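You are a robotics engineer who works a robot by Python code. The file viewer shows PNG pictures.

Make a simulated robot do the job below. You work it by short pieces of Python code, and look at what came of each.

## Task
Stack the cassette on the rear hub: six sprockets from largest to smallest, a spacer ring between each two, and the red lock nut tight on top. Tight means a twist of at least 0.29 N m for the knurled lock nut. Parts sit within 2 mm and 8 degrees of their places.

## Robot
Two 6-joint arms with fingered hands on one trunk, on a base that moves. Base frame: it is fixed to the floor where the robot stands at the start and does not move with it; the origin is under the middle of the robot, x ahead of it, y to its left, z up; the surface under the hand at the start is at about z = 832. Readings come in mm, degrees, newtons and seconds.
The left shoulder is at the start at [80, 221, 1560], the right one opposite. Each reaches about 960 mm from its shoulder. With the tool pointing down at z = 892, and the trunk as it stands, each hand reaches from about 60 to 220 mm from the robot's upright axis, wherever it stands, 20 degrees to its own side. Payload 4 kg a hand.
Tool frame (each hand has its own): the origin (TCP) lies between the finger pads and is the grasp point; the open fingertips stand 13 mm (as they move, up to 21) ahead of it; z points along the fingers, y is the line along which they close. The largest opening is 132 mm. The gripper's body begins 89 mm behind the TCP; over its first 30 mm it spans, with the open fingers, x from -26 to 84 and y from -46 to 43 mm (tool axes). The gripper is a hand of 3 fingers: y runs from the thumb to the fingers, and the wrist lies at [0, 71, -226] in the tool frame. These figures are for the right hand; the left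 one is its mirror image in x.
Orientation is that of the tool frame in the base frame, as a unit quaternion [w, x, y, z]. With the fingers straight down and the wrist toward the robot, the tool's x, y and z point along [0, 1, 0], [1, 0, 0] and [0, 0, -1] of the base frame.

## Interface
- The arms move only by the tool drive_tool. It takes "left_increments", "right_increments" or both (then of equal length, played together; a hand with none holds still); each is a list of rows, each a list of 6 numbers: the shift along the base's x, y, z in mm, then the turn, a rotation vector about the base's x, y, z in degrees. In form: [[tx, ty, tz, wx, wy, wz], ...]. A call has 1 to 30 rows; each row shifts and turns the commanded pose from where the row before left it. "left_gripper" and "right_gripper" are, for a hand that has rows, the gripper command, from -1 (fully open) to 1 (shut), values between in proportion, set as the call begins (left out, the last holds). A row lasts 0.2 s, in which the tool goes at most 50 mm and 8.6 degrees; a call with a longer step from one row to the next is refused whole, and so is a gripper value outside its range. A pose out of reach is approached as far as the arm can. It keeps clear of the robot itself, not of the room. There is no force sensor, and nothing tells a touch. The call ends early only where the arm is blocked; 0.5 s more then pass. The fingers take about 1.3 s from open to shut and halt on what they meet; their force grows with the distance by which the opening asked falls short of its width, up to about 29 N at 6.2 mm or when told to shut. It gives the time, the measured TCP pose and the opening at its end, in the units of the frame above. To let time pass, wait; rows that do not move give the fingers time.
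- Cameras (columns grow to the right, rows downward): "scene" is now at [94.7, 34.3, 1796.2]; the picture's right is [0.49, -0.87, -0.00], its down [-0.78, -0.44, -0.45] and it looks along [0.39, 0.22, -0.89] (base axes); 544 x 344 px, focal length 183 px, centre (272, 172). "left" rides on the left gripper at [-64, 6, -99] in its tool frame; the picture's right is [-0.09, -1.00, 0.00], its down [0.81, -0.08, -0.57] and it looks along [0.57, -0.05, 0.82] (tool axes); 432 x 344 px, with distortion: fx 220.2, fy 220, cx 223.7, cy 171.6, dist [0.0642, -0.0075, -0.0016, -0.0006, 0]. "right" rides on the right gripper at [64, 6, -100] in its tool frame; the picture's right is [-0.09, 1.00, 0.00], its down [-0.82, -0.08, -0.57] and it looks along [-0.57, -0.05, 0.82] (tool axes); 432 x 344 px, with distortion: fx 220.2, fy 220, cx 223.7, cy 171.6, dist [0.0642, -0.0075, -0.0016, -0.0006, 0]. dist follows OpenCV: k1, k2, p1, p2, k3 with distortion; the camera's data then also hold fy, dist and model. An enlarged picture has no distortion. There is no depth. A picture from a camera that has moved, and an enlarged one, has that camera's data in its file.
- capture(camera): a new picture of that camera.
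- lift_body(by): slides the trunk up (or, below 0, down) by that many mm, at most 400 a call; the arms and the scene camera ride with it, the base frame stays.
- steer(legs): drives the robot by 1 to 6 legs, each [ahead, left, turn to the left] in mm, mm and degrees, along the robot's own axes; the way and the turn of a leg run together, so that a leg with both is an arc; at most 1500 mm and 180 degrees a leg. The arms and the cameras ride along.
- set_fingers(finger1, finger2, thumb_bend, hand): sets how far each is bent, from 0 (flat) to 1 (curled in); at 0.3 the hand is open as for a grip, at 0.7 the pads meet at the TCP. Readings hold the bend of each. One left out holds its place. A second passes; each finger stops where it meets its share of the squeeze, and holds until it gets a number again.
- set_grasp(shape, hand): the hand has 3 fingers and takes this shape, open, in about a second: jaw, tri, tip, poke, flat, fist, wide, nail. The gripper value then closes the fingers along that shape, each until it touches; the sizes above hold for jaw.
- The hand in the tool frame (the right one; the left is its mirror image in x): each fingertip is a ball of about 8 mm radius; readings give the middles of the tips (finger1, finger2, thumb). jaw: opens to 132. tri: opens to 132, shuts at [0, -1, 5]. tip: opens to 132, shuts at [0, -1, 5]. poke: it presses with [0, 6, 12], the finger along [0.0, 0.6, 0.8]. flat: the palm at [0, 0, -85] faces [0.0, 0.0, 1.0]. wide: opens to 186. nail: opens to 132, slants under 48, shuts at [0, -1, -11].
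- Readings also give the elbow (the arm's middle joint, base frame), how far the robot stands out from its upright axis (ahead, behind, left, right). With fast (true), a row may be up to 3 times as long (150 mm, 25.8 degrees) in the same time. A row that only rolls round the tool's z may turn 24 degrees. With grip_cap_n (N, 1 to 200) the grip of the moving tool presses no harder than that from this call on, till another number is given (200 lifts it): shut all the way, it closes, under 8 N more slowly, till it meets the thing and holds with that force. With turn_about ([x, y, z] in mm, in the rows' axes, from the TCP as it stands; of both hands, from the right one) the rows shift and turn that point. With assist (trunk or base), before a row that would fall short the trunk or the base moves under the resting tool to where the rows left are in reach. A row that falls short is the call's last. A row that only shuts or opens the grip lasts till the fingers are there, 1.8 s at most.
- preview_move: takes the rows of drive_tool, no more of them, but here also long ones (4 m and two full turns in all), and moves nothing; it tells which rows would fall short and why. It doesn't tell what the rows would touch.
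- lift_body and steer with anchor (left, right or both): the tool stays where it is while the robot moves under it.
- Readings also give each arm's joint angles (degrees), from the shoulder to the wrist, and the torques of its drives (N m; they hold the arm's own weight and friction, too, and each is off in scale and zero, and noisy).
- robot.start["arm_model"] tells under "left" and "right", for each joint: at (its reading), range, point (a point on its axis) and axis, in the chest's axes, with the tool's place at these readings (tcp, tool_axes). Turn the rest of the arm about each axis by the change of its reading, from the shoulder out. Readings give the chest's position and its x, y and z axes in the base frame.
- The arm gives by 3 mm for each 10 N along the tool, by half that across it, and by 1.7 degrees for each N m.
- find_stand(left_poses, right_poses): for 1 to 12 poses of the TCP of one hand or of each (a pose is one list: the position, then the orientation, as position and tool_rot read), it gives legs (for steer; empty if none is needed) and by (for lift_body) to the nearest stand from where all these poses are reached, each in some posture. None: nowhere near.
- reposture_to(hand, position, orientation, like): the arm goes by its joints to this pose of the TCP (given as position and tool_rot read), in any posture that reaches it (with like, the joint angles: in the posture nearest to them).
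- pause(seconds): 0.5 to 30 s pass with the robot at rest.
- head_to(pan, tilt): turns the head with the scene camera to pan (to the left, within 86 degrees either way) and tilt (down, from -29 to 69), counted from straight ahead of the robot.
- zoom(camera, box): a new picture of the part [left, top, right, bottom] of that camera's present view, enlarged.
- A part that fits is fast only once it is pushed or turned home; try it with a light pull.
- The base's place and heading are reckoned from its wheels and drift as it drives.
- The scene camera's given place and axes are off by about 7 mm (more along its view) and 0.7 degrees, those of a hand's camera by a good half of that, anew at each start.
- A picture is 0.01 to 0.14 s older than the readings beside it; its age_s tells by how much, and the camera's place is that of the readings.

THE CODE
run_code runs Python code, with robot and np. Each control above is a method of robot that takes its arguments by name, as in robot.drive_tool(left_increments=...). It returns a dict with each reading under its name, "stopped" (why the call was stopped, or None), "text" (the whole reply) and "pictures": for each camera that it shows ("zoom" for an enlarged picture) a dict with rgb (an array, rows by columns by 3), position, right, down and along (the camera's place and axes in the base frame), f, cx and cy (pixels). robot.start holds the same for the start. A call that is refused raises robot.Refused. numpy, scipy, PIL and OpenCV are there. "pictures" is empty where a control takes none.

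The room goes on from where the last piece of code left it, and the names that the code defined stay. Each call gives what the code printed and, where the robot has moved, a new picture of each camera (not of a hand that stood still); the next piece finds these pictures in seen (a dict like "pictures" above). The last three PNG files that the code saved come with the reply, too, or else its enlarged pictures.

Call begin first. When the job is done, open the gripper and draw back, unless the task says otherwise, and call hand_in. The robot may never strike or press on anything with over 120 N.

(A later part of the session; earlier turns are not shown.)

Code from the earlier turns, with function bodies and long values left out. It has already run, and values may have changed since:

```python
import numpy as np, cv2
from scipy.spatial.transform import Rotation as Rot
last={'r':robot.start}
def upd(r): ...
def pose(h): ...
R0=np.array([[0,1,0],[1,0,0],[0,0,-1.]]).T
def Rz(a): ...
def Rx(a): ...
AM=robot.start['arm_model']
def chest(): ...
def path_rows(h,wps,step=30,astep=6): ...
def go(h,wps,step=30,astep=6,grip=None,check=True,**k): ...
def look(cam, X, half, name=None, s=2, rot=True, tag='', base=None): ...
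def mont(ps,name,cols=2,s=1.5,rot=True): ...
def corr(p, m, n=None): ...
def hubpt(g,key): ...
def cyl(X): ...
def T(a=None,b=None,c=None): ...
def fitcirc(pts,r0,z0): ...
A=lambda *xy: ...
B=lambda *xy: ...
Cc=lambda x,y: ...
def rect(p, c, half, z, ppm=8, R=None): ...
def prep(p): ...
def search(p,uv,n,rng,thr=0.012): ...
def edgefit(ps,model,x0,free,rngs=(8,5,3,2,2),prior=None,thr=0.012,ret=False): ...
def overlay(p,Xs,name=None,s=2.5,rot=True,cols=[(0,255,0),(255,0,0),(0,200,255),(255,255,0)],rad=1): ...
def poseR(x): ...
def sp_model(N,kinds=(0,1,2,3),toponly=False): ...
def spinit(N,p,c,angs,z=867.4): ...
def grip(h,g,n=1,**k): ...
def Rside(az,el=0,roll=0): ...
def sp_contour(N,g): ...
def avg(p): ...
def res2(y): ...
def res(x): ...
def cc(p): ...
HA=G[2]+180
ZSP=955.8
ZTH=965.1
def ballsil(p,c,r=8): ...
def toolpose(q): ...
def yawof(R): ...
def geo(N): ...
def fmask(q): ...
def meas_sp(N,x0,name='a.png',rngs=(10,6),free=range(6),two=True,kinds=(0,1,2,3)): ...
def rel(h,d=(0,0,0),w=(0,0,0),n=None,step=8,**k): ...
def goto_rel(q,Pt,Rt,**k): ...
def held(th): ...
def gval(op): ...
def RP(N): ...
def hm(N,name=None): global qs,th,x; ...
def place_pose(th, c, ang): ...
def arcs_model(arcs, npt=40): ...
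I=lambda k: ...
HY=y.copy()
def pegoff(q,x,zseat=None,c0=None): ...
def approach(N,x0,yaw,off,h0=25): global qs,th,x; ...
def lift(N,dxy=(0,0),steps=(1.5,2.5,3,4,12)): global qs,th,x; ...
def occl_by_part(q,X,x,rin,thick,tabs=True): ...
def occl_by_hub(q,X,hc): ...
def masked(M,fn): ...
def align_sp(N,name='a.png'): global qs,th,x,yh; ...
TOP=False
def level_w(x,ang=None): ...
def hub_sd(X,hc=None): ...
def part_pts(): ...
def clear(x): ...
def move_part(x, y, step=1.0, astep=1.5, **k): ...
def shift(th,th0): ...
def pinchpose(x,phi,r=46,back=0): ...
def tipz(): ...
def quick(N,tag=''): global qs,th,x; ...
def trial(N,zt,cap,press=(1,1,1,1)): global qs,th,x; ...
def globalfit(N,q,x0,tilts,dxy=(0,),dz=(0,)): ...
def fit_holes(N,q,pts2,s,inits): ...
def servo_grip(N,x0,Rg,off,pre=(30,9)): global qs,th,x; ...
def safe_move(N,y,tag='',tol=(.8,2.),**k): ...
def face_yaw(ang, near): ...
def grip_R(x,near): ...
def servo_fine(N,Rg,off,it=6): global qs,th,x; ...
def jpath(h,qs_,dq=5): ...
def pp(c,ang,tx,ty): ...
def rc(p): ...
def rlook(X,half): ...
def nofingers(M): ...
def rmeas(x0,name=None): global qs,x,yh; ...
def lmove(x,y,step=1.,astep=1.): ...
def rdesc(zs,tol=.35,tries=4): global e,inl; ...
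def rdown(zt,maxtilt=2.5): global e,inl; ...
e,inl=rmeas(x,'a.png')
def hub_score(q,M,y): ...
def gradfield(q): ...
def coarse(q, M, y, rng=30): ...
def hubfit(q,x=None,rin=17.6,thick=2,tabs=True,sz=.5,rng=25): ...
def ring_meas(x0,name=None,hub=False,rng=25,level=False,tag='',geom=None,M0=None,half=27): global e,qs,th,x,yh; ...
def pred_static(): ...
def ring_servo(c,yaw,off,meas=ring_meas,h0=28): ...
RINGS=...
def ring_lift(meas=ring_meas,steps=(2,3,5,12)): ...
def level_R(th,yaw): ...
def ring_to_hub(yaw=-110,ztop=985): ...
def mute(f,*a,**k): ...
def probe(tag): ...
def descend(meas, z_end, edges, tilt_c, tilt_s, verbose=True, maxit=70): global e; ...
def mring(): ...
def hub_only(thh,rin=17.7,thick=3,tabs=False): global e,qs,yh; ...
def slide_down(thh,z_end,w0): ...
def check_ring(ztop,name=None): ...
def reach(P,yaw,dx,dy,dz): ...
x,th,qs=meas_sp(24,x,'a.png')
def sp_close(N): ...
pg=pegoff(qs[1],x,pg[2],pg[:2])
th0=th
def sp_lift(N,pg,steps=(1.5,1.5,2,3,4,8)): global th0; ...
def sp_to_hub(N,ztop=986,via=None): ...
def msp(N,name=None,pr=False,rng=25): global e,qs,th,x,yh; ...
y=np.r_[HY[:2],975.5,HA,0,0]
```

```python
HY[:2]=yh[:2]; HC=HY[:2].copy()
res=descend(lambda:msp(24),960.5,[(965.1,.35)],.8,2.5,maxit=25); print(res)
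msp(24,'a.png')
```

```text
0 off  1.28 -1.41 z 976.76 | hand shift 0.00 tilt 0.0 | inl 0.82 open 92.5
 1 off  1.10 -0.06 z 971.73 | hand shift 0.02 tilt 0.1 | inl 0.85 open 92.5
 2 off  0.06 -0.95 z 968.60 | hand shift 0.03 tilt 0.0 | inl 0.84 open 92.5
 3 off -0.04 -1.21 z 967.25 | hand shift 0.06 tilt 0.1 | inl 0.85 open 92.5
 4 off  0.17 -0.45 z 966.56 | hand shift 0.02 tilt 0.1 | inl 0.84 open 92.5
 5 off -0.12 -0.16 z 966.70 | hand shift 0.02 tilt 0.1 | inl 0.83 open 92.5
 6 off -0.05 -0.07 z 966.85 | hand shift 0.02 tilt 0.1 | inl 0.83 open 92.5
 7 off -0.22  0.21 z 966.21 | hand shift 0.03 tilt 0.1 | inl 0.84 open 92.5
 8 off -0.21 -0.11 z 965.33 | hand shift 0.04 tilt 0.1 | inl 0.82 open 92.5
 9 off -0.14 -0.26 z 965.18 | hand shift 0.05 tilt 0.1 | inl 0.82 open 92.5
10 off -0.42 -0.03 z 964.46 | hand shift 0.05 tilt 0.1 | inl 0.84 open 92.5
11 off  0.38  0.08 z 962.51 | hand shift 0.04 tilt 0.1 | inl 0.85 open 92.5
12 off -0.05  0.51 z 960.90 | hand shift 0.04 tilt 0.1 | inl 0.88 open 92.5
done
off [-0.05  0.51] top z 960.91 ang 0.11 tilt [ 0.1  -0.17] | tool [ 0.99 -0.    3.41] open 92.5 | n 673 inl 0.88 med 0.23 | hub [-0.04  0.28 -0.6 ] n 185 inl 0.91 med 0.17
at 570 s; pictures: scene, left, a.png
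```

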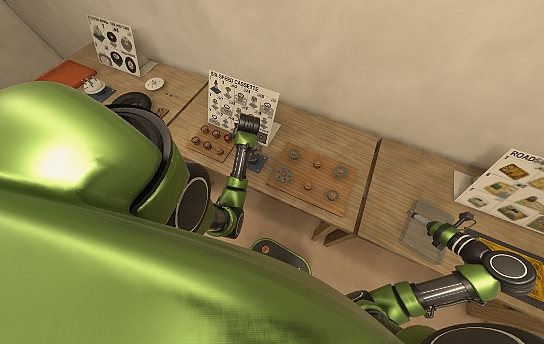

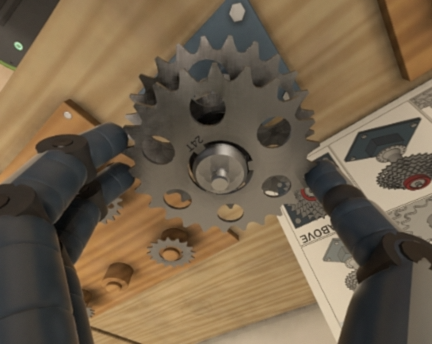

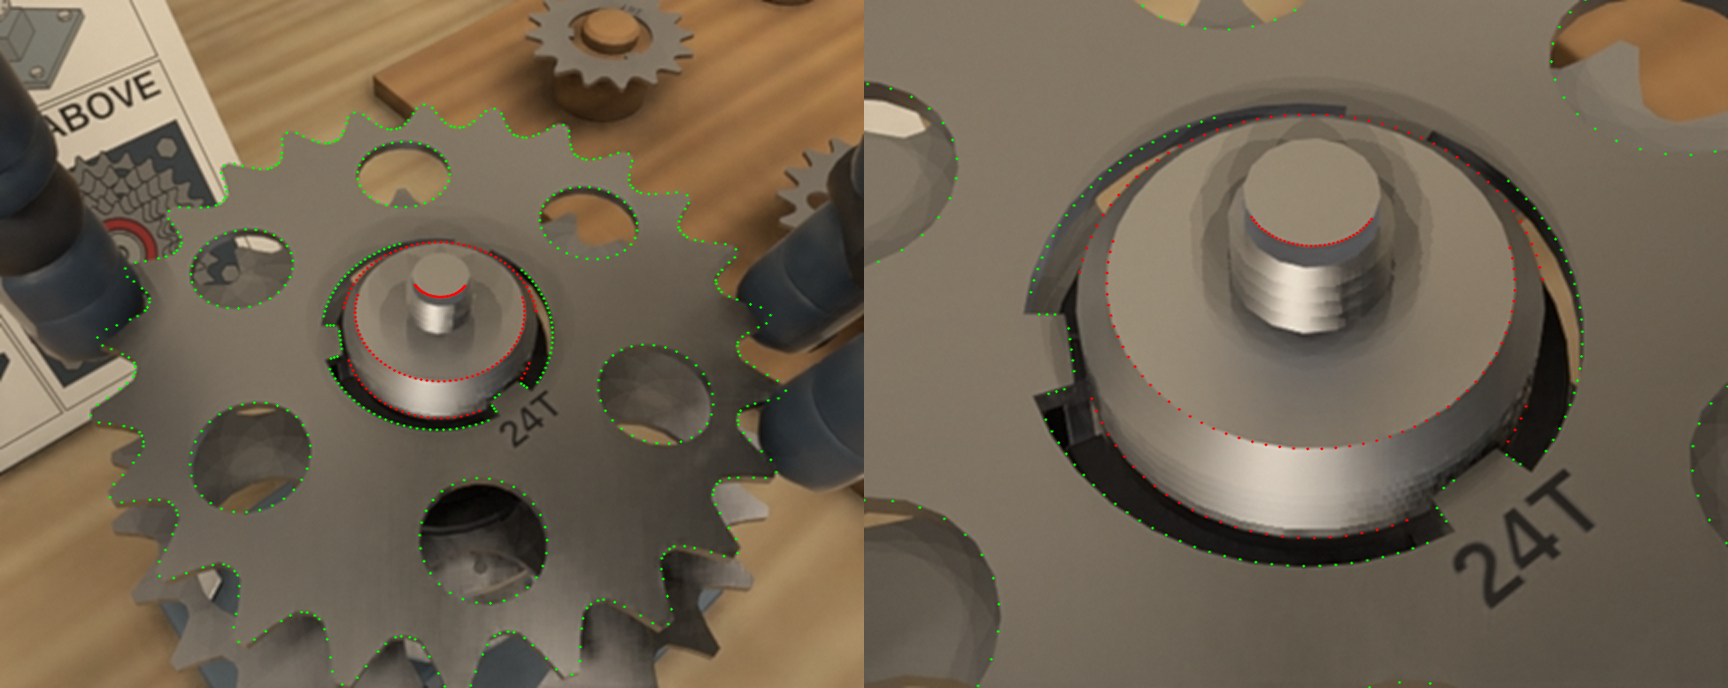

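```python
res=descend(lambda:msp(24),941.5,[(957.8,.45)],.8,2.5,maxit=35); print(res)
msp(24,'a.png')
```

```text
0 off -0.05  0.52 z 960.91 | hand shift 0.00 tilt 0.0 | inl 0.89 open 92.5
 1 off -0.13  0.44 z 959.30 | hand shift 0.28 tilt 1.7 | inl 0.88 open 92.4
 2 off -0.24  0.37 z 959.76 | hand shift 0.31 tilt 0.1 | inl 0.88 open 92.4
 3 off -0.29  0.28 z 959.53 | hand shift 0.08 tilt 0.7 | inl 0.88 open 92.4
 4 off -0.36 -0.12 z 958.68 | hand shift 0.04 tilt 0.3 | inl 0.87 open 92.4
 5 off  0.06  0.32 z 958.50 | hand shift 0.05 tilt 0.0 | inl 0.88 open 92.4
 6 off  0.26  0.46 z 958.00 | hand shift 0.13 tilt 0.4 | inl 0.87 open 92.4
 7 off  0.11  0.42 z 957.83 | hand shift 0.14 tilt 0.3 | inl 0.85 open 92.4
 8 off  0.13 -0.11 z 957.12 | hand shift 0.02 tilt 0.0 | inl 0.85 open 92.4
 9 off  0.29 -0.67 z 955.60 | hand shift 0.16 tilt 0.6 | inl 0.85 open 92.4
10 off -0.28 -0.36 z 952.79 | hand shift 0.07 tilt 0.0 | inl 0.88 open 92.4
11 off -0.32 -0.43 z 951.79 | hand shift 0.09 tilt 0.1 | inl 0.86 open 92.4
12 off  0.04  0.30 z 949.12 | hand shift 0.04 tilt 0.1 | inl 0.86 open 92.4
13 off  0.26  0.35 z 946.40 | hand shift 0.05 tilt 0.1 | inl 0.88 open 92.4
14 off  0.47  0.23 z 945.28 | hand shift 0.29 tilt 0.3 | inl 0.87 open 92.4
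15 off -0.23  0.11 z 942.53 | hand shift 0.18 tilt 0.0 | inl 0.86 open 92.4
16 off -0.29 -0.27 z 941.70 | hand shift 0.20 tilt 0.1 | inl 0.86 open 92.4
done
off [-0.3  -0.27] top z 941.70 ang 0.04 tilt [ 0.06 -0.11] | tool [0.93 0.18 3.44] open 92.4 | n 541 inl 0.85 med 0.25 | hub [-1.02 -0.37  0.85] n 125 inl 0.98 med 0.14
at 581 s; pictures: scene, left, a.png
```

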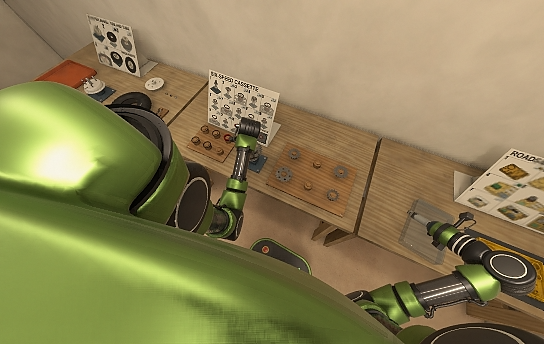

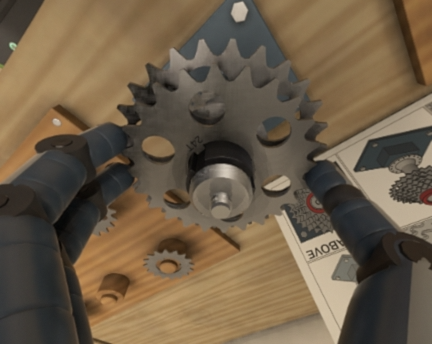

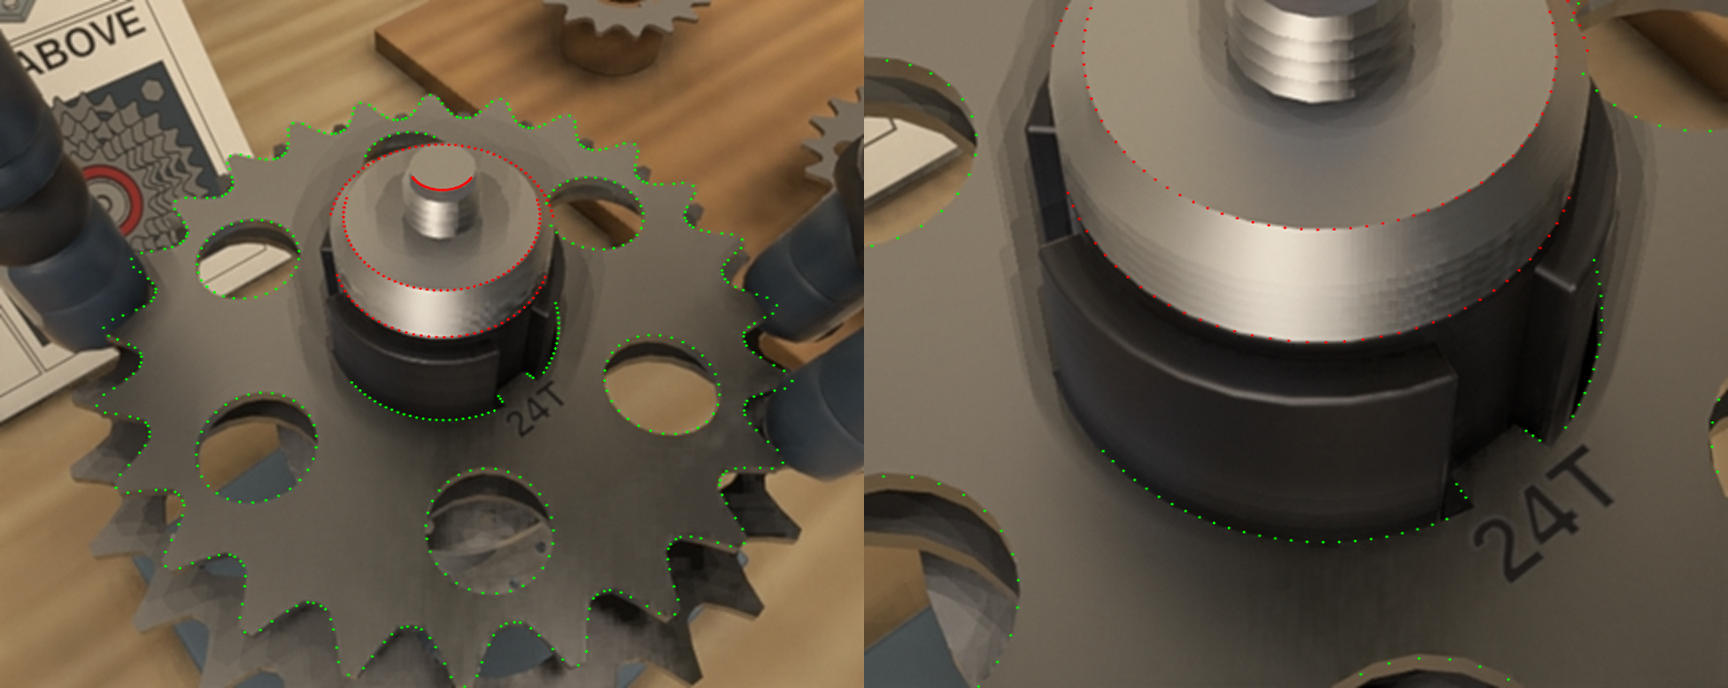

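```python
def check_sp(N,ztop,name='a.png'):
    global x,yh,qs
    Rp=RP(N)
    qs=[fmask(cc(look('left',np.r_[HY[:2],ztop],Rp+10))),fmask(cc(look('left',np.r_[HY[:2],(ztop+965)/2],30)))]
    yh,hi,Mh=hubfit(qs[1],rng=30)
    M=masked(sp_model(N,toponly=TOP),lambda p,X:occl_by_hub(p,X,yh[:3]))
    x,info=edgefit(qs[:1],M,np.r_[yh[:2],ztop+yh[2]-ZTH,HA,0,0,geo(N)],[0,1,2,3],(7,5,3))
    x,info=edgefit(qs,M,x,range(6),(4,3,2,2))
    print('sp',N,'off',(x[:2]-yh[:2]).round(2),'top %.2f (abs %.2f)'%(x[2]-yh[2]+ZTH,x[2]),'ang %.1f'%((x[3]-HA+180)%360-180),'tilt',x[4:6].round(2),info,'| hub',(yh[:3]-HY[:3]).round(2),hi)
    def vis(M,x,q): X,_,ok,_=M(x,q,None); return X[ok]
    if name: mont([overlay(q,[vis(M,x,q),vis(Mh,yh,q)],None,2,rad=.8) for q in qs],name,2,2,False)
grip('left',gval(112),2); upd(robot.pause(seconds=.6))
rel('left',[0,0,22],step=5)
check_sp(24,934.9)
```

```text
-0.696969696969697 open 111.4 [[-11.8, 64.5, 5.2], [12.1, 63.7, 5.0], [-0.1, -64.8, 3.7]] [0.36, 0.36, 0.36]
sp 24 off [-0.02 -0.34] top 935.11 (abs 935.37) ang 0.6 tilt [-0.02 -0.23] n 751 inl 0.90 med 0.23 | hub [ 0.05 -0.11  0.25] n 194 inl 0.93 med 0.16
at 584 s; pictures: scene, left, a.png
```

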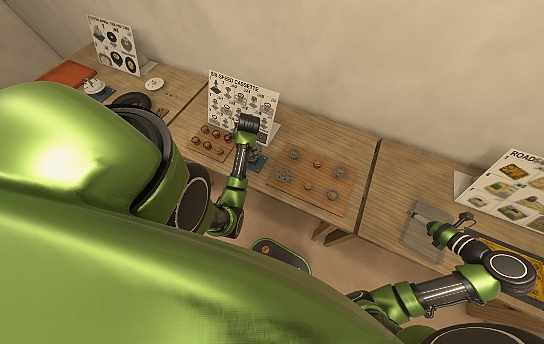

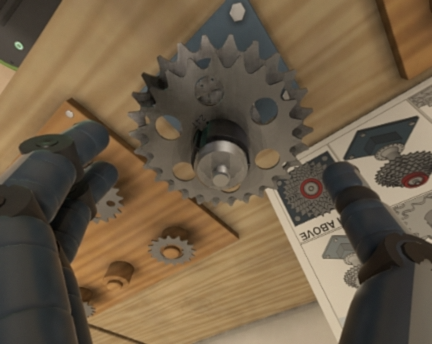

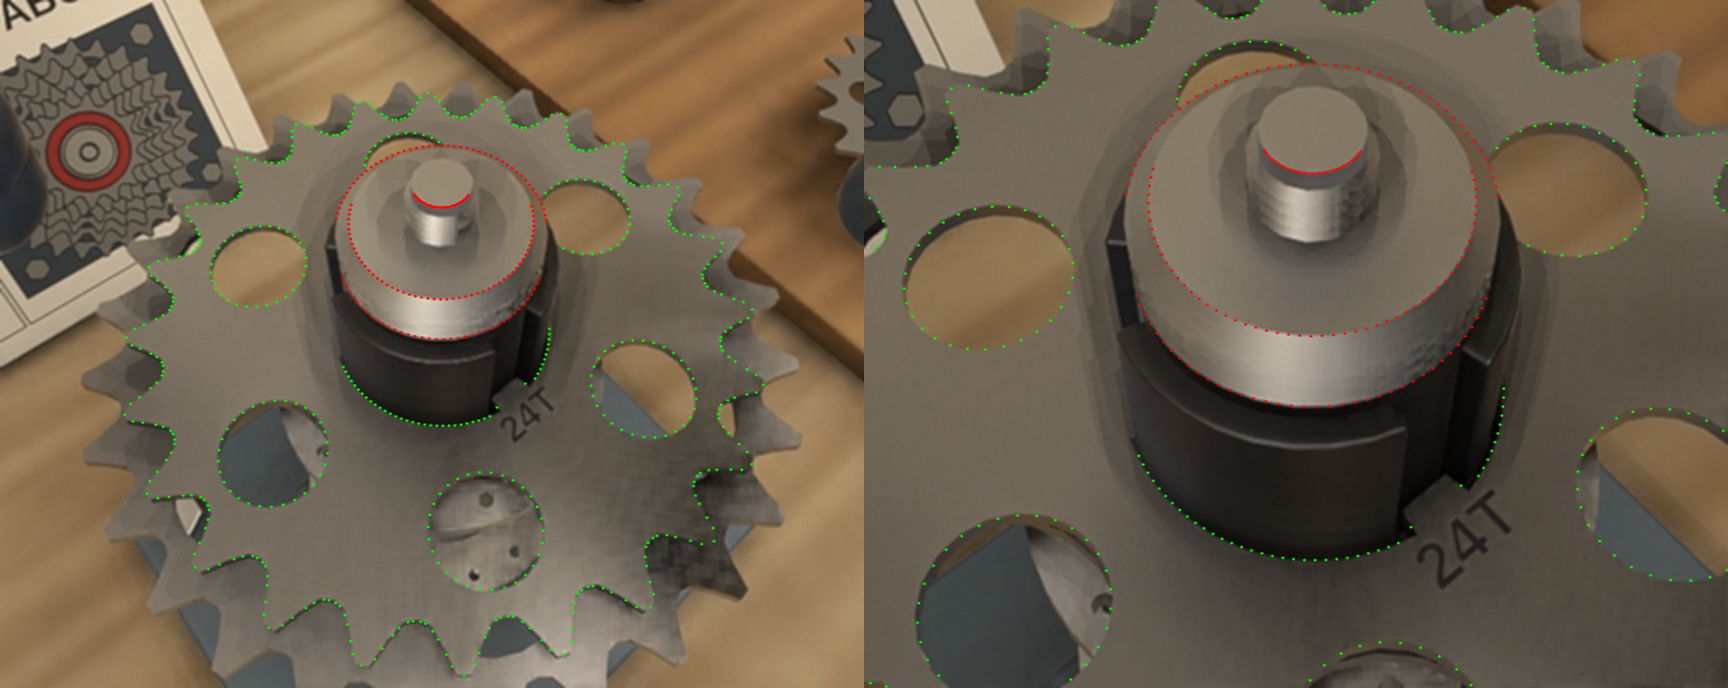

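```python
ZTOP=935.0
rel('left',[0,0,38],step=10)
grip('left',gval(62),1,grip_cap_n=6)
r=upd(robot.steer(legs=[[4,112,0.1]])); print(r['robot x, y, heading'],r['stopped'],r['left_position'],r['right_position'],r['chest position'])
cp0,cR0=chest(); q_now=np.array(last['r']['left_joint angles'])
for nm,P,yw in [('21',[485.5,192,865],-100),('21',[485.5,192,925],-100),('21',[485.5,192,1000],-130),('hub',[494,387,1000],-161),('hub',[494,387,945],-161),('r1',[442.5,654.7,866],-80),('r1',[442.5,654.7,950],-80)]:
    err,q=reach(P,yw,0,0,0); print(nm,P,yw,round(err,1),q.round(0))
print(RINGS)
```

```text
0.06060606060606055 open 60.9 [[-11.9, 39.0, 4.6], [11.7, 38.3, 4.9], [0.3, -39.1, 4.6]] [0.51, 0.51, 0.52]
[7.0, 116.1, -0.3] None [497.8, 499.7, 1006.2] [474.6, -254.8, 1047.3] [11.5, 115.7, 1458.8]
21 [485.5, 192, 865] -100 0.0 [ -29.    9.    0.   86.  -39. -106.  -79.]
21 [485.5, 192, 925] -100 0.0 [ -29.   10.    0.   95.  -42. -114.  -86.]
21 [485.5, 192, 1000] -130 0.0 [ -29.    8.    0.  111.  -41. -106. -117.]
hub [494, 387, 1000] -161 0.0 [   5.   -2.    0.  122.   -9.  -82. -168.]
hub [494, 387, 945] -161 0.0 [   5.   -4.    0.  115.   -9.  -72. -166.]
r1 [442.5, 654.7, 866] -80 0.0 [  34.   10.    0.   86.  -37.  -79. -112.]
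r1 [442.5, 654.7, 950] -80 0.0 [  34.   11.    0.   98.  -36.  -90. -120.]
[array([447.5, 574.6, 863.6]), array([442.5, 654.7, 863.6]), array([533. , 660.3, 863.6]), array([437.4, 734.5, 863.6]), array([528. , 740.2, 863.6])]
at 589 s; pictures: scene, right, left
```

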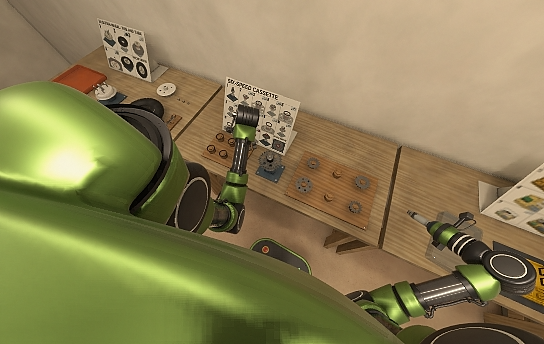

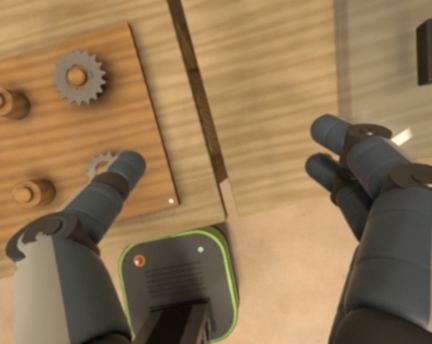

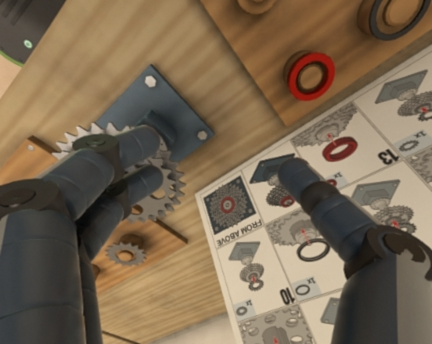

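```python
r=go('left',[([450,620,960],Rz(-95)@R0)],step=18,astep=5); assert r is not None
print(ring_servo(RINGS[1],-80,[.3,1.3,2.7]))
ring_meas(x,'a.png',level=True)
```

```text
above   at [442.72 654.28 863.47] tilt [0. 0.] | tool [-0.71  1.44 28.2 ] [-0.3  0.2] open 62.1 n 217 inl 0.83 med 0.20
 move [ -0.83  -0.19 -17.51] [-0.24  0.28 -0.08]
near    at [442.21 653.19 863.32] tilt [0. 0.] | tool [ 1.35  2.18 11.72] [ 0.3 -0. ] open 62.1 n 220 inl 0.86 med 0.25
servo   at [442.9  652.8  864.45] tilt [0. 0.] | tool [-0.91  1.61  2.49] [0.2 0. ] open 62.1 n 220 inl 0.88 med 0.23
servo   at [443.19 653.55 863.71] tilt [0. 0.] | tool [-0.19  1.02  2.31] [-0.1  0.2] open 62.1 n 219 inl 0.90 med 0.25
True
        at [443.23 653.54 863.67] tilt [0. 0.] | tool [-0.16  1.04  2.35] [-0.1  0.2] open 62.1 n 220 inl 0.85 med 0.21
at 596 s; pictures: scene, left, a.png
```

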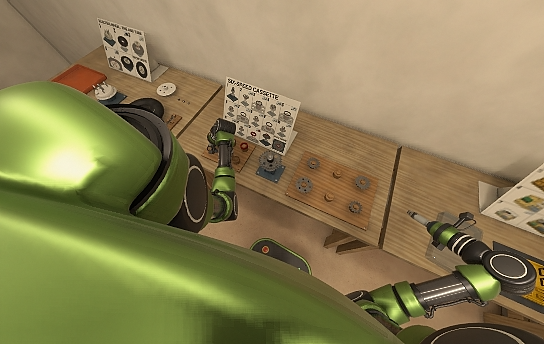

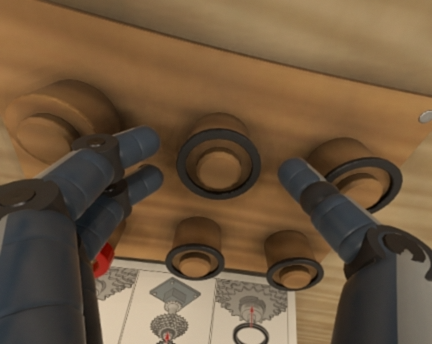

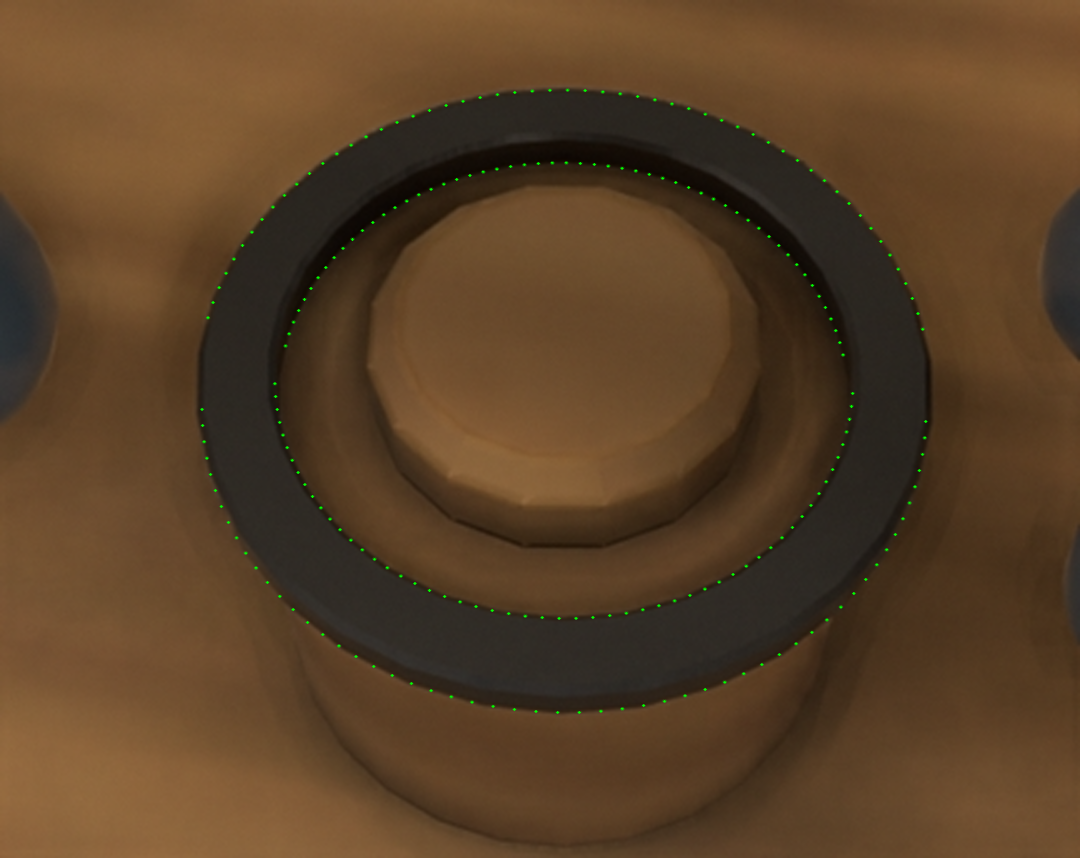

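```python
def ring_close():
    grip('left',gval(50),1,grip_cap_n=6); upd(robot.pause(seconds=.5))
    grip('left',gval(37),2,grip_cap_n=6); upd(robot.pause(seconds=.6))
    return ring_meas(x,None,tag='closed')
print(ring_close()); print(ring_lift()); ring_meas(held(th),'a.png',rng=15)
```

```text
0.24242424242424243 open 50.5 [[-11.8, 32.9, 4.9], [11.4, 32.5, 4.9], [-0.7, -33.2, 4.2]] [0.55, 0.55, 0.54]
0.43939393939393945 open 40.5 [[-12.0, 27.3, 5.5], [11.7, 27.8, 5.4], [0.7, -28.3, 4.3]] [0.58, 0.58, 0.58]
closed  at [443.39 653.47 863.56] tilt [0.1 0.2] | tool [-0.03  1.13  2.66] [-0.3  0.1] open 40.4 n 194 inl 0.89 med 0.22
0.89
lift    at [440.33 654.15 863.83] tilt [0.2 0.2] | tool [-0.06  1.14  2.59] [-0.4  0.1] open 40.4 n 193 inl 0.88 med 0.24
lift    at [439.91 654.89 868.13] tilt [0.3 0.1] | tool [-0.04  1.14  2.56] [-0.5 -0. ] open 40.4 n 193 inl 0.89 med 0.20
lift    at [442.25 653.85 872.93] tilt [0.1 0.3] | tool [-0.07  1.12  2.48] [-0.6  0.1] open 40.4 n 193 inl 0.88 med 0.18
lift    at [442.94 653.22 885.54] tilt [0.2 0.4] | tool [-0.12  1.16  2.39] [-0.7  0. ] open 40.4 n 193 inl 0.92 med 0.17
True
        at [442.94 653.22 885.54] tilt [0.2 0.4] | tool [-0.12  1.16  2.39] [-0.7  0. ] open 40.4 n 193 inl 0.93 med 0.17
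at 606 s; pictures: scene, left, a.png
```

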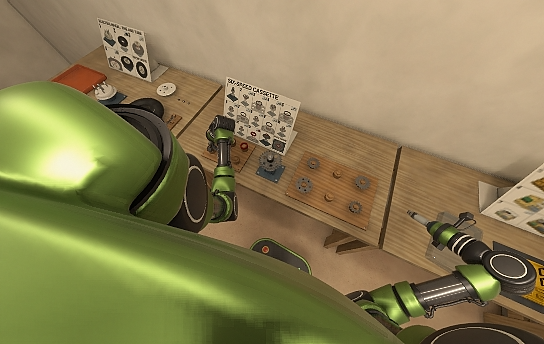

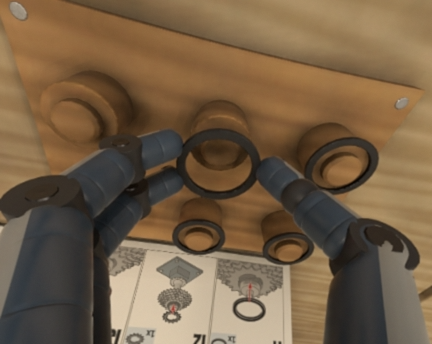

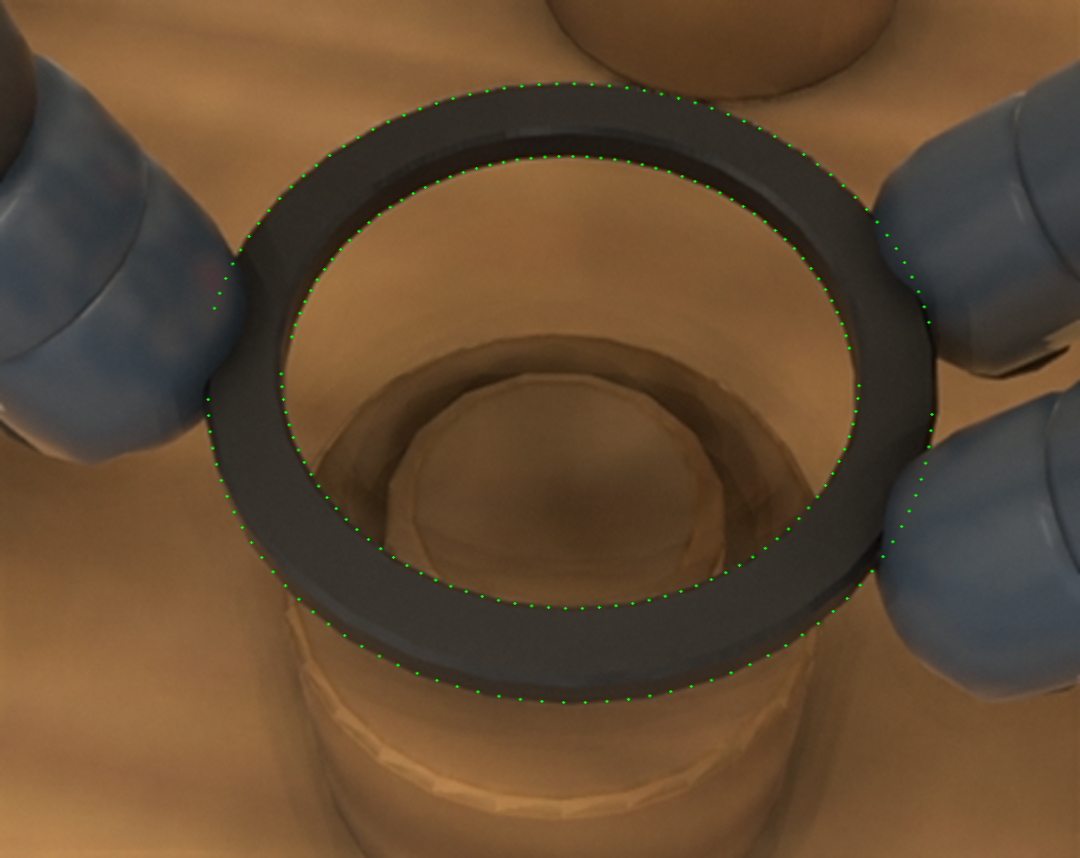

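```python
HY[:2]=[493.9,386.5]; HC=HY[:2].copy()
ring_to_hub(-125,985)
P,R=pose('left'); xx=held(th); rel('left',np.r_[HC-xx[:2],976-xx[2]],step=3)
print(ring_meas(held(th),'a.png',hub=True,rng=14))
```

```text
off [0.98 0.28] top z 976.65 | hub [-0.59 -0.2   0.45] n 131 inl 0.96 med 0.11 | tilt [-0.3  0.2] | tool [-0.04  1.14  2.43] [-0.6 -0. ] open 40.4 n 190 inl 0.93 med 0.20
0.93
at 613 s; pictures: scene, left, a.png
```

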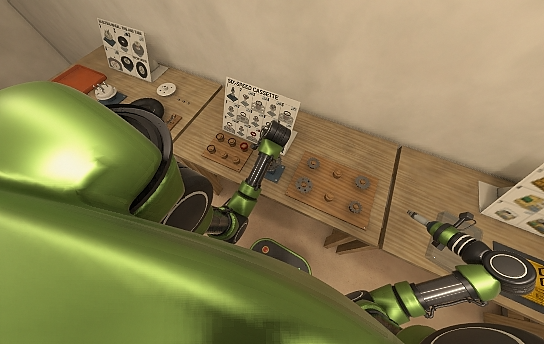

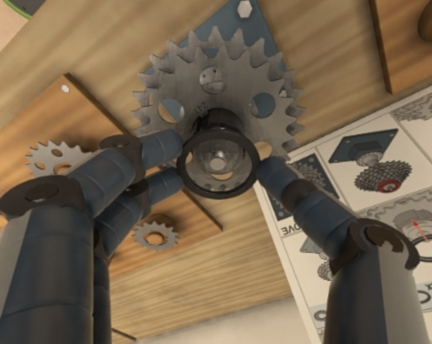

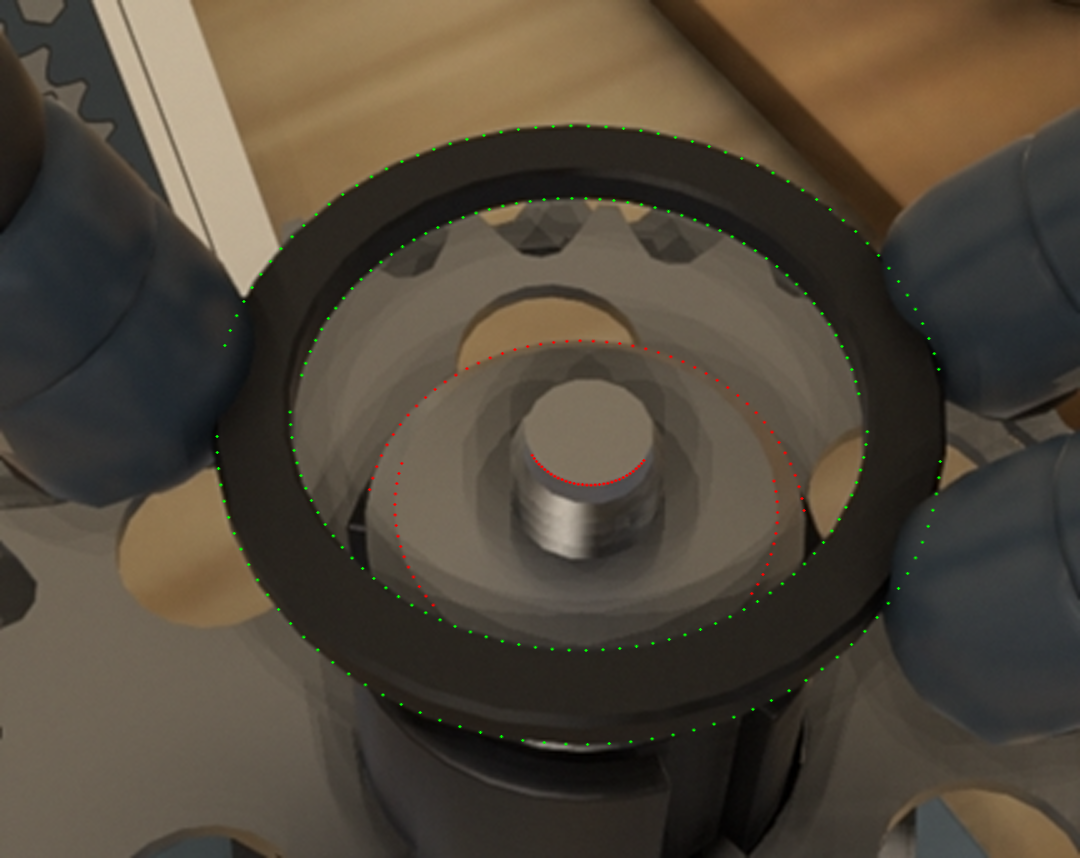

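```python
HY[:2]=yh[:2]; HC=HY[:2].copy(); TH_R=th
res=descend(mring,957.2,[(ZSP+3,.42)],2.5,7,maxit=35); print(res)
ring_meas(held(th),'a.png',hub=True,rng=10)
```

```text
0 off  1.00  0.27 z 976.62 | hand shift 0.00 tilt 0.0 | inl 0.93 open 40.4
 1 off -0.35  0.21 z 973.04 | hand shift 0.56 tilt 1.7 | inl 0.88 open 40.2
 2 off  0.06  0.62 z 969.76 | hand shift 0.51 tilt 1.7 | inl 0.84 open 40.2
 3 off -0.18  0.02 z 967.49 | hand shift 0.32 tilt 1.5 | inl 0.88 open 40.3
 4 off -0.65  0.23 z 962.99 | hand shift 0.50 tilt 1.6 | inl 0.88 open 40.3
 5 off -0.35  0.25 z 961.24 | hand shift 0.51 tilt 1.6 | inl 0.82 open 40.3
 6 off -0.22  0.50 z 960.50 | hand shift 0.47 tilt 1.6 | inl 0.88 open 40.3
 7 off  0.19  0.18 z 960.08 | hand shift 0.52 tilt 1.7 | inl 0.86 open 40.3
 8 off  0.19 -0.08 z 959.80 | hand shift 0.47 tilt 1.7 | inl 0.88 open 40.3
 9 off -0.17 -0.06 z 959.28 | hand shift 0.47 tilt 1.6 | inl 0.88 open 40.3
10 off  0.69 -0.30 z 958.67 | hand shift 0.41 tilt 1.8 | inl 0.84 open 40.3
11 off  0.88 -0.41 z 958.77 | hand shift 0.51 tilt 1.7 | inl 0.85 open 40.3
12 off -0.20 -0.74 z 959.07 | hand shift 0.25 tilt 1.5 | inl 0.90 open 40.2
13 off  0.42  0.32 z 958.44 | hand shift 0.57 tilt 0.8 | inl 0.84 open 39.4
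14 off -0.28  0.20 z 958.59 | hand shift 0.67 tilt 1.1 | inl 0.85 open 39.4
15 off -0.17  0.59 z 957.55 | hand shift 0.56 tilt 0.7 | inl 0.85 open 39.4
done
        off [-0.18  0.61] top z 957.57 | hub [ 0.79 -0.03  1.66] n 197 inl 0.99 med 0.17 | tilt [-0.7 -0.2] | tool [-0.25  0.63  2.51] [0.  0.1] open 39.4 n 150 inl 0.85 med 0.22
at 624 s; pictures: scene, left, a.png
```

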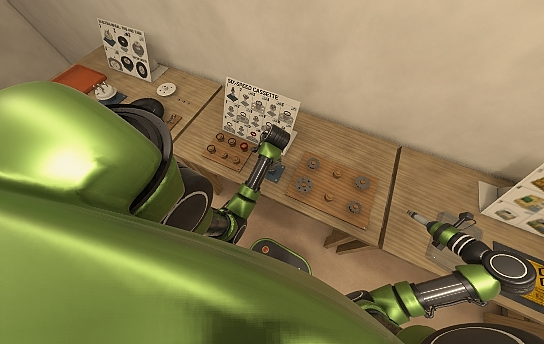

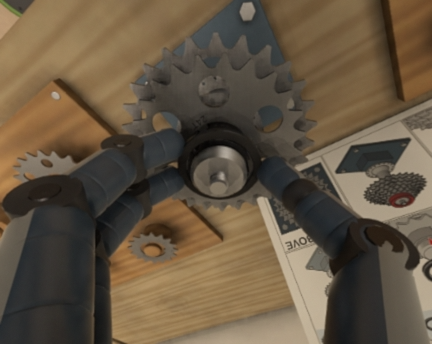

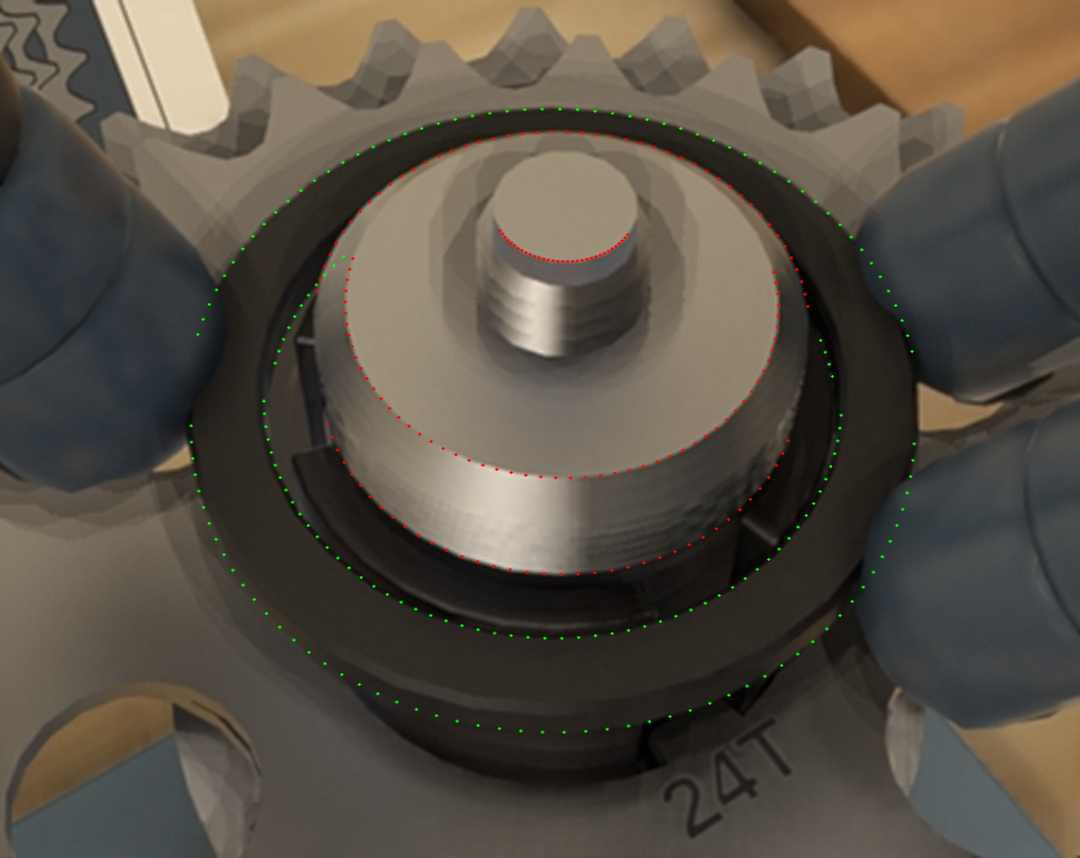

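```python
TH_R=th
print(slide_down(TH_R,ZTOP+12.3,36.8))
overlay(qs[0],[],'a.png',2);
```

```text
off -0.20  0.61 z 957.59 inl 0.98 open 39.4
   off  0.20  0.73 z 955.90 inl 0.97 open 38.9
   off  0.53  0.15 z 952.74 inl 0.95 open 38.9
   off  0.04 -0.36 z 949.24 inl 0.95 open 38.9
   off -0.42 -0.24 z 947.11 inl 0.93 open 39.9
True
at 628 s; pictures: scene, left, a.png
```

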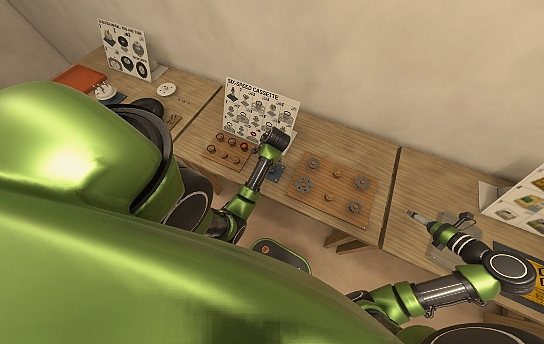

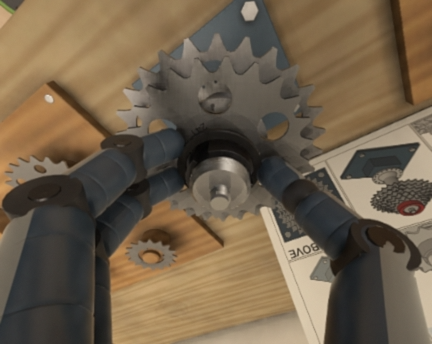

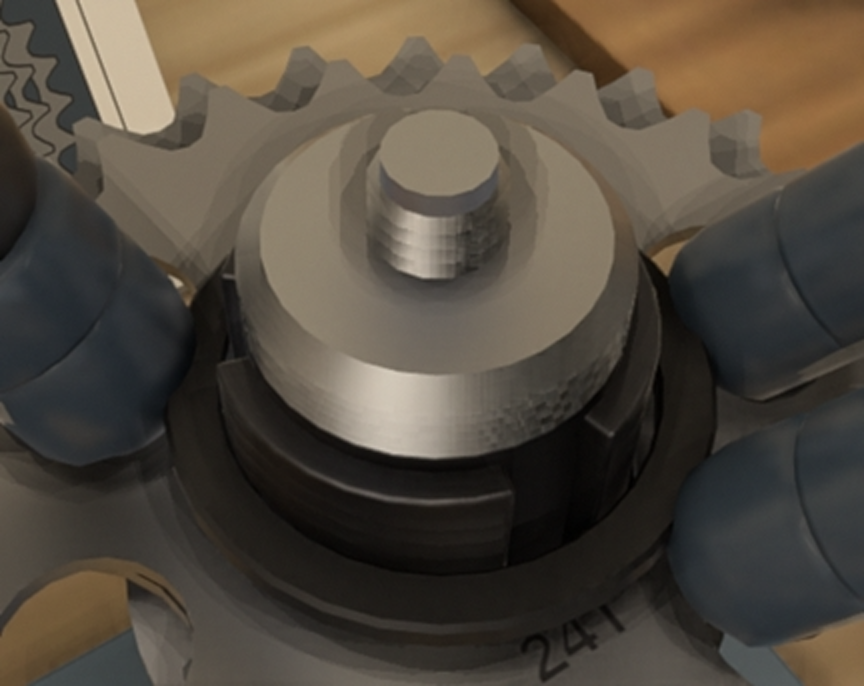

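```python
grip('left',gval(52),1); upd(robot.pause(seconds=.6))
rel('left',[0,0,25],step=5)
check_ring(ZTOP+3,'a.png')
```

```text
0.21212121212121215 open 51.5 [[-11.9, 34.9, 5.4], [11.7, 32.8, 4.5], [0.7, -34.7, 4.3]] [0.54, 0.55, 0.54]
ring at assumed top 938.0: offset [0.48 0.15] n 68 inl 0.71 med 0.35 | hub [0.42 0.9  0.6 ] n 196 inl 0.97 med 0.11
at 632 s; pictures: scene, left, a.png
```

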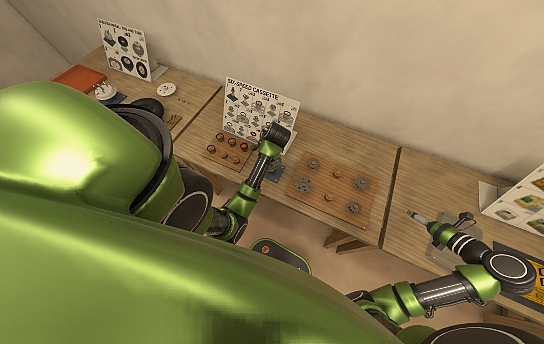

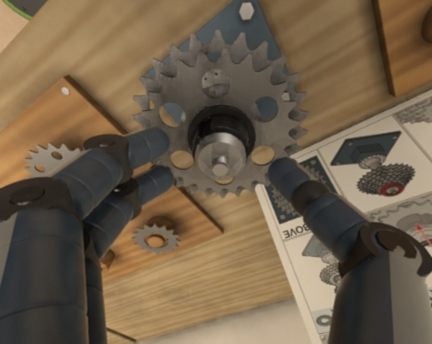

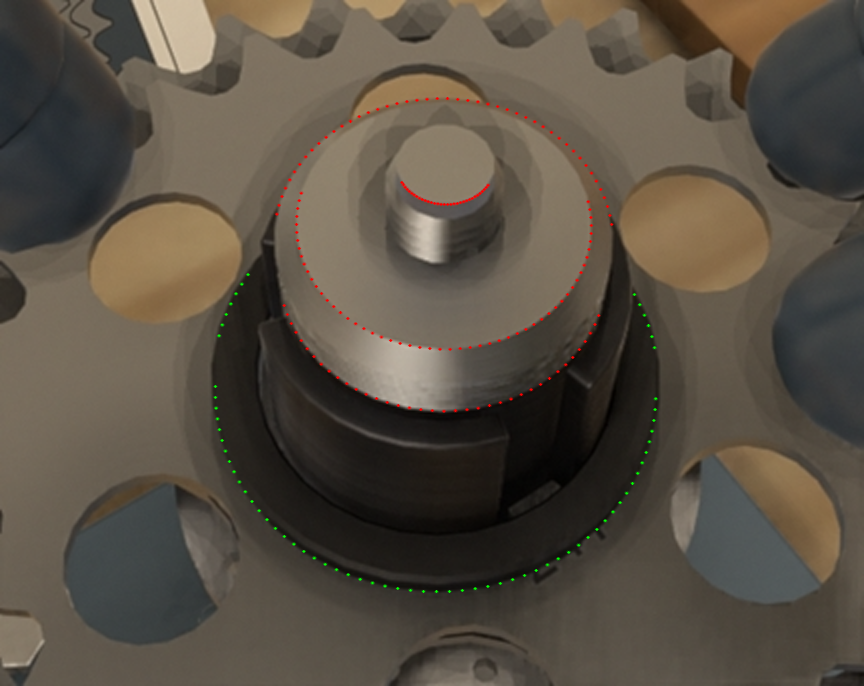

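```python
rel('left',[0,0,30],step=10)
cp0,cR0=chest(); q_now=np.array(last['r']['left_joint angles']); print(cp0)
for dx,dy,dz in [(0,0,0),(0,40,0),(0,70,0),(0,0,100),(-40,0,100),(-40,0,50)]:
  print(dx,dy,dz)
  for yw0 in (-100,-70):
    s='   '
    for nm,P,yw in [('21',[485.5,192,865],yw0),('21',[485.5,192,925],yw0-10),('hub',[494,387,1000],yw0-61),('hub',[494,387,945],yw0-61)]:
        err,q=reach(P,yw,dx,dy,dz); s+=' %s %d: %.0f J6 %.0f J7 %.0f |'%(nm,yw,err,q[5],q[6])
    print(s)
print(AM['left']['range'])
```

```text
[  10.3  115.5 1460.1]
0 0 0
    21 -100: 0 J6 -106 J7 -79 | 21 -110: 0 J6 -108 J7 -93 | hub -161: 0 J6 -81 J7 -168 | hub -161: 0 J6 -72 J7 -166 |
    21 -70: 22 J6 -115 J7 -54 | 21 -80: 35 J6 -115 J7 -70 | hub -131: 0 J6 -91 J7 -139 | hub -131: 0 J6 -83 J7 -134 |
0 40 0
    21 -100: 0 J6 -108 J7 -75 | 21 -110: 0 J6 -110 J7 -89 | hub -161: 0 J6 -83 J7 -162 | hub -161: 0 J6 -73 J7 -160 |
    21 -70: 27 J6 -115 J7 -49 | 21 -80: 41 J6 -115 J7 -65 | hub -131: 0 J6 -94 J7 -134 | hub -131: 0 J6 -86 J7 -129 |
0 70 0
    21 -100: 0 J6 -109 J7 -71 | 21 -110: 0 J6 -111 J7 -86 | hub -161: 0 J6 -84 J7 -158 | hub -161: 0 J6 -75 J7 -155 |
    21 -70: 28 J6 -115 J7 -46 | 21 -80: 45 J6 -115 J7 -62 | hub -131: 0 J6 -96 J7 -131 | hub -131: 0 J6 -88 J7 -126 |
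0 0 100
    21 -100: 0 J6 -92 J7 -68 | 21 -110: 0 J6 -95 J7 -82 | hub -161: 0 J6 -65 J7 -165 | hub -161: 0 J6 -56 J7 -163 |
    21 -70: 0 J6 -104 J7 -44 | 21 -80: 0 J6 -111 J7 -58 | hub -131: 0 J6 -77 J7 -131 | hub -131: 0 J6 -69 J7 -126 |
-40 0 100
    21 -100: 0 J6 -88 J7 -68 | 21 -110: 0 J6 -92 J7 -83 | hub -161: 0 J6 -64 J7 -164 | hub -161: 0 J6 -55 J7 -162 |
    21 -70: 0 J6 -100 J7 -43 | 21 -80: 0 J6 -107 J7 -58 | hub -131: 0 J6 -76 J7 -130 | hub -131: 0 J6 -68 J7 -125 |
-40 0 50
    21 -100: 0 J6 -96 J7 -74 | 21 -110: 0 J6 -99 J7 -89 | hub -161: 0 J6 -72 J7 -166 | hub -161: 0 J6 -63 J7 -164 |
    21 -70: 0 J6 -109 J7 -49 | 21 -80: 0 J6 -115 J7 -64 | hub -131: 0 J6 -83 J7 -134 | hub -131: 0 J6 -75 J7 -130 |
[[-107.0, 107.0], [-66.0, 124.0], [0.0, 0.0], [2.0, 147.0], [-164.0, 164.0], [-115.0, 115.0], [-172.0, 172.0]]
at 633 s; pictures: scene, left
```

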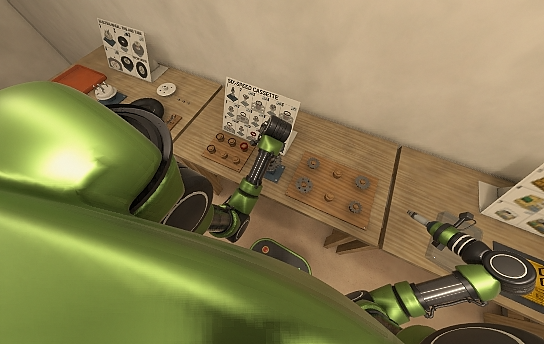

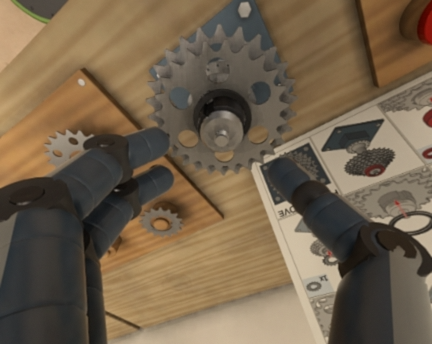

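```python
r=upd(robot.lift_body(by=100)); print(r['chest position'],r['left_position'],r['stopped'])
N=21
grip('left',gval(102),1,grip_cap_n=10)
Rg=Rz(-70.1)@R0@Rx(-.5)
r=go('left',[([490,290,1010],Rz(-120)@R0),([485.5,200,950],Rz(-95)@R0),([485.5,192,900],Rg)],step=16,astep=5); assert r is not None
x,th,qs=meas_sp(21,np.r_[485.5,192,862.4,-115.1,0,0],'a.png',rngs=(20,12,6))
```

```text
[10.1, 117.4, 1558.9] [492.8, 386.2, 1106.4] None
-0.5454545454545454 open 101.2 [[-12.0, 57.9, 4.9], [11.4, 59.3, 6.1], [0.6, -59.8, 2.6]] [0.39, 0.39, 0.4]
sp 21 [ 486.29  190.4   861.64 -115.26    0.08   -0.12] n 746 inl 0.88 med 0.15 | in tool [ 1.6   2.45 38.34] normal [-0.    -0.002  1.   ] yaw -70.1
at 641 s; pictures: scene, right, left, a.png
```

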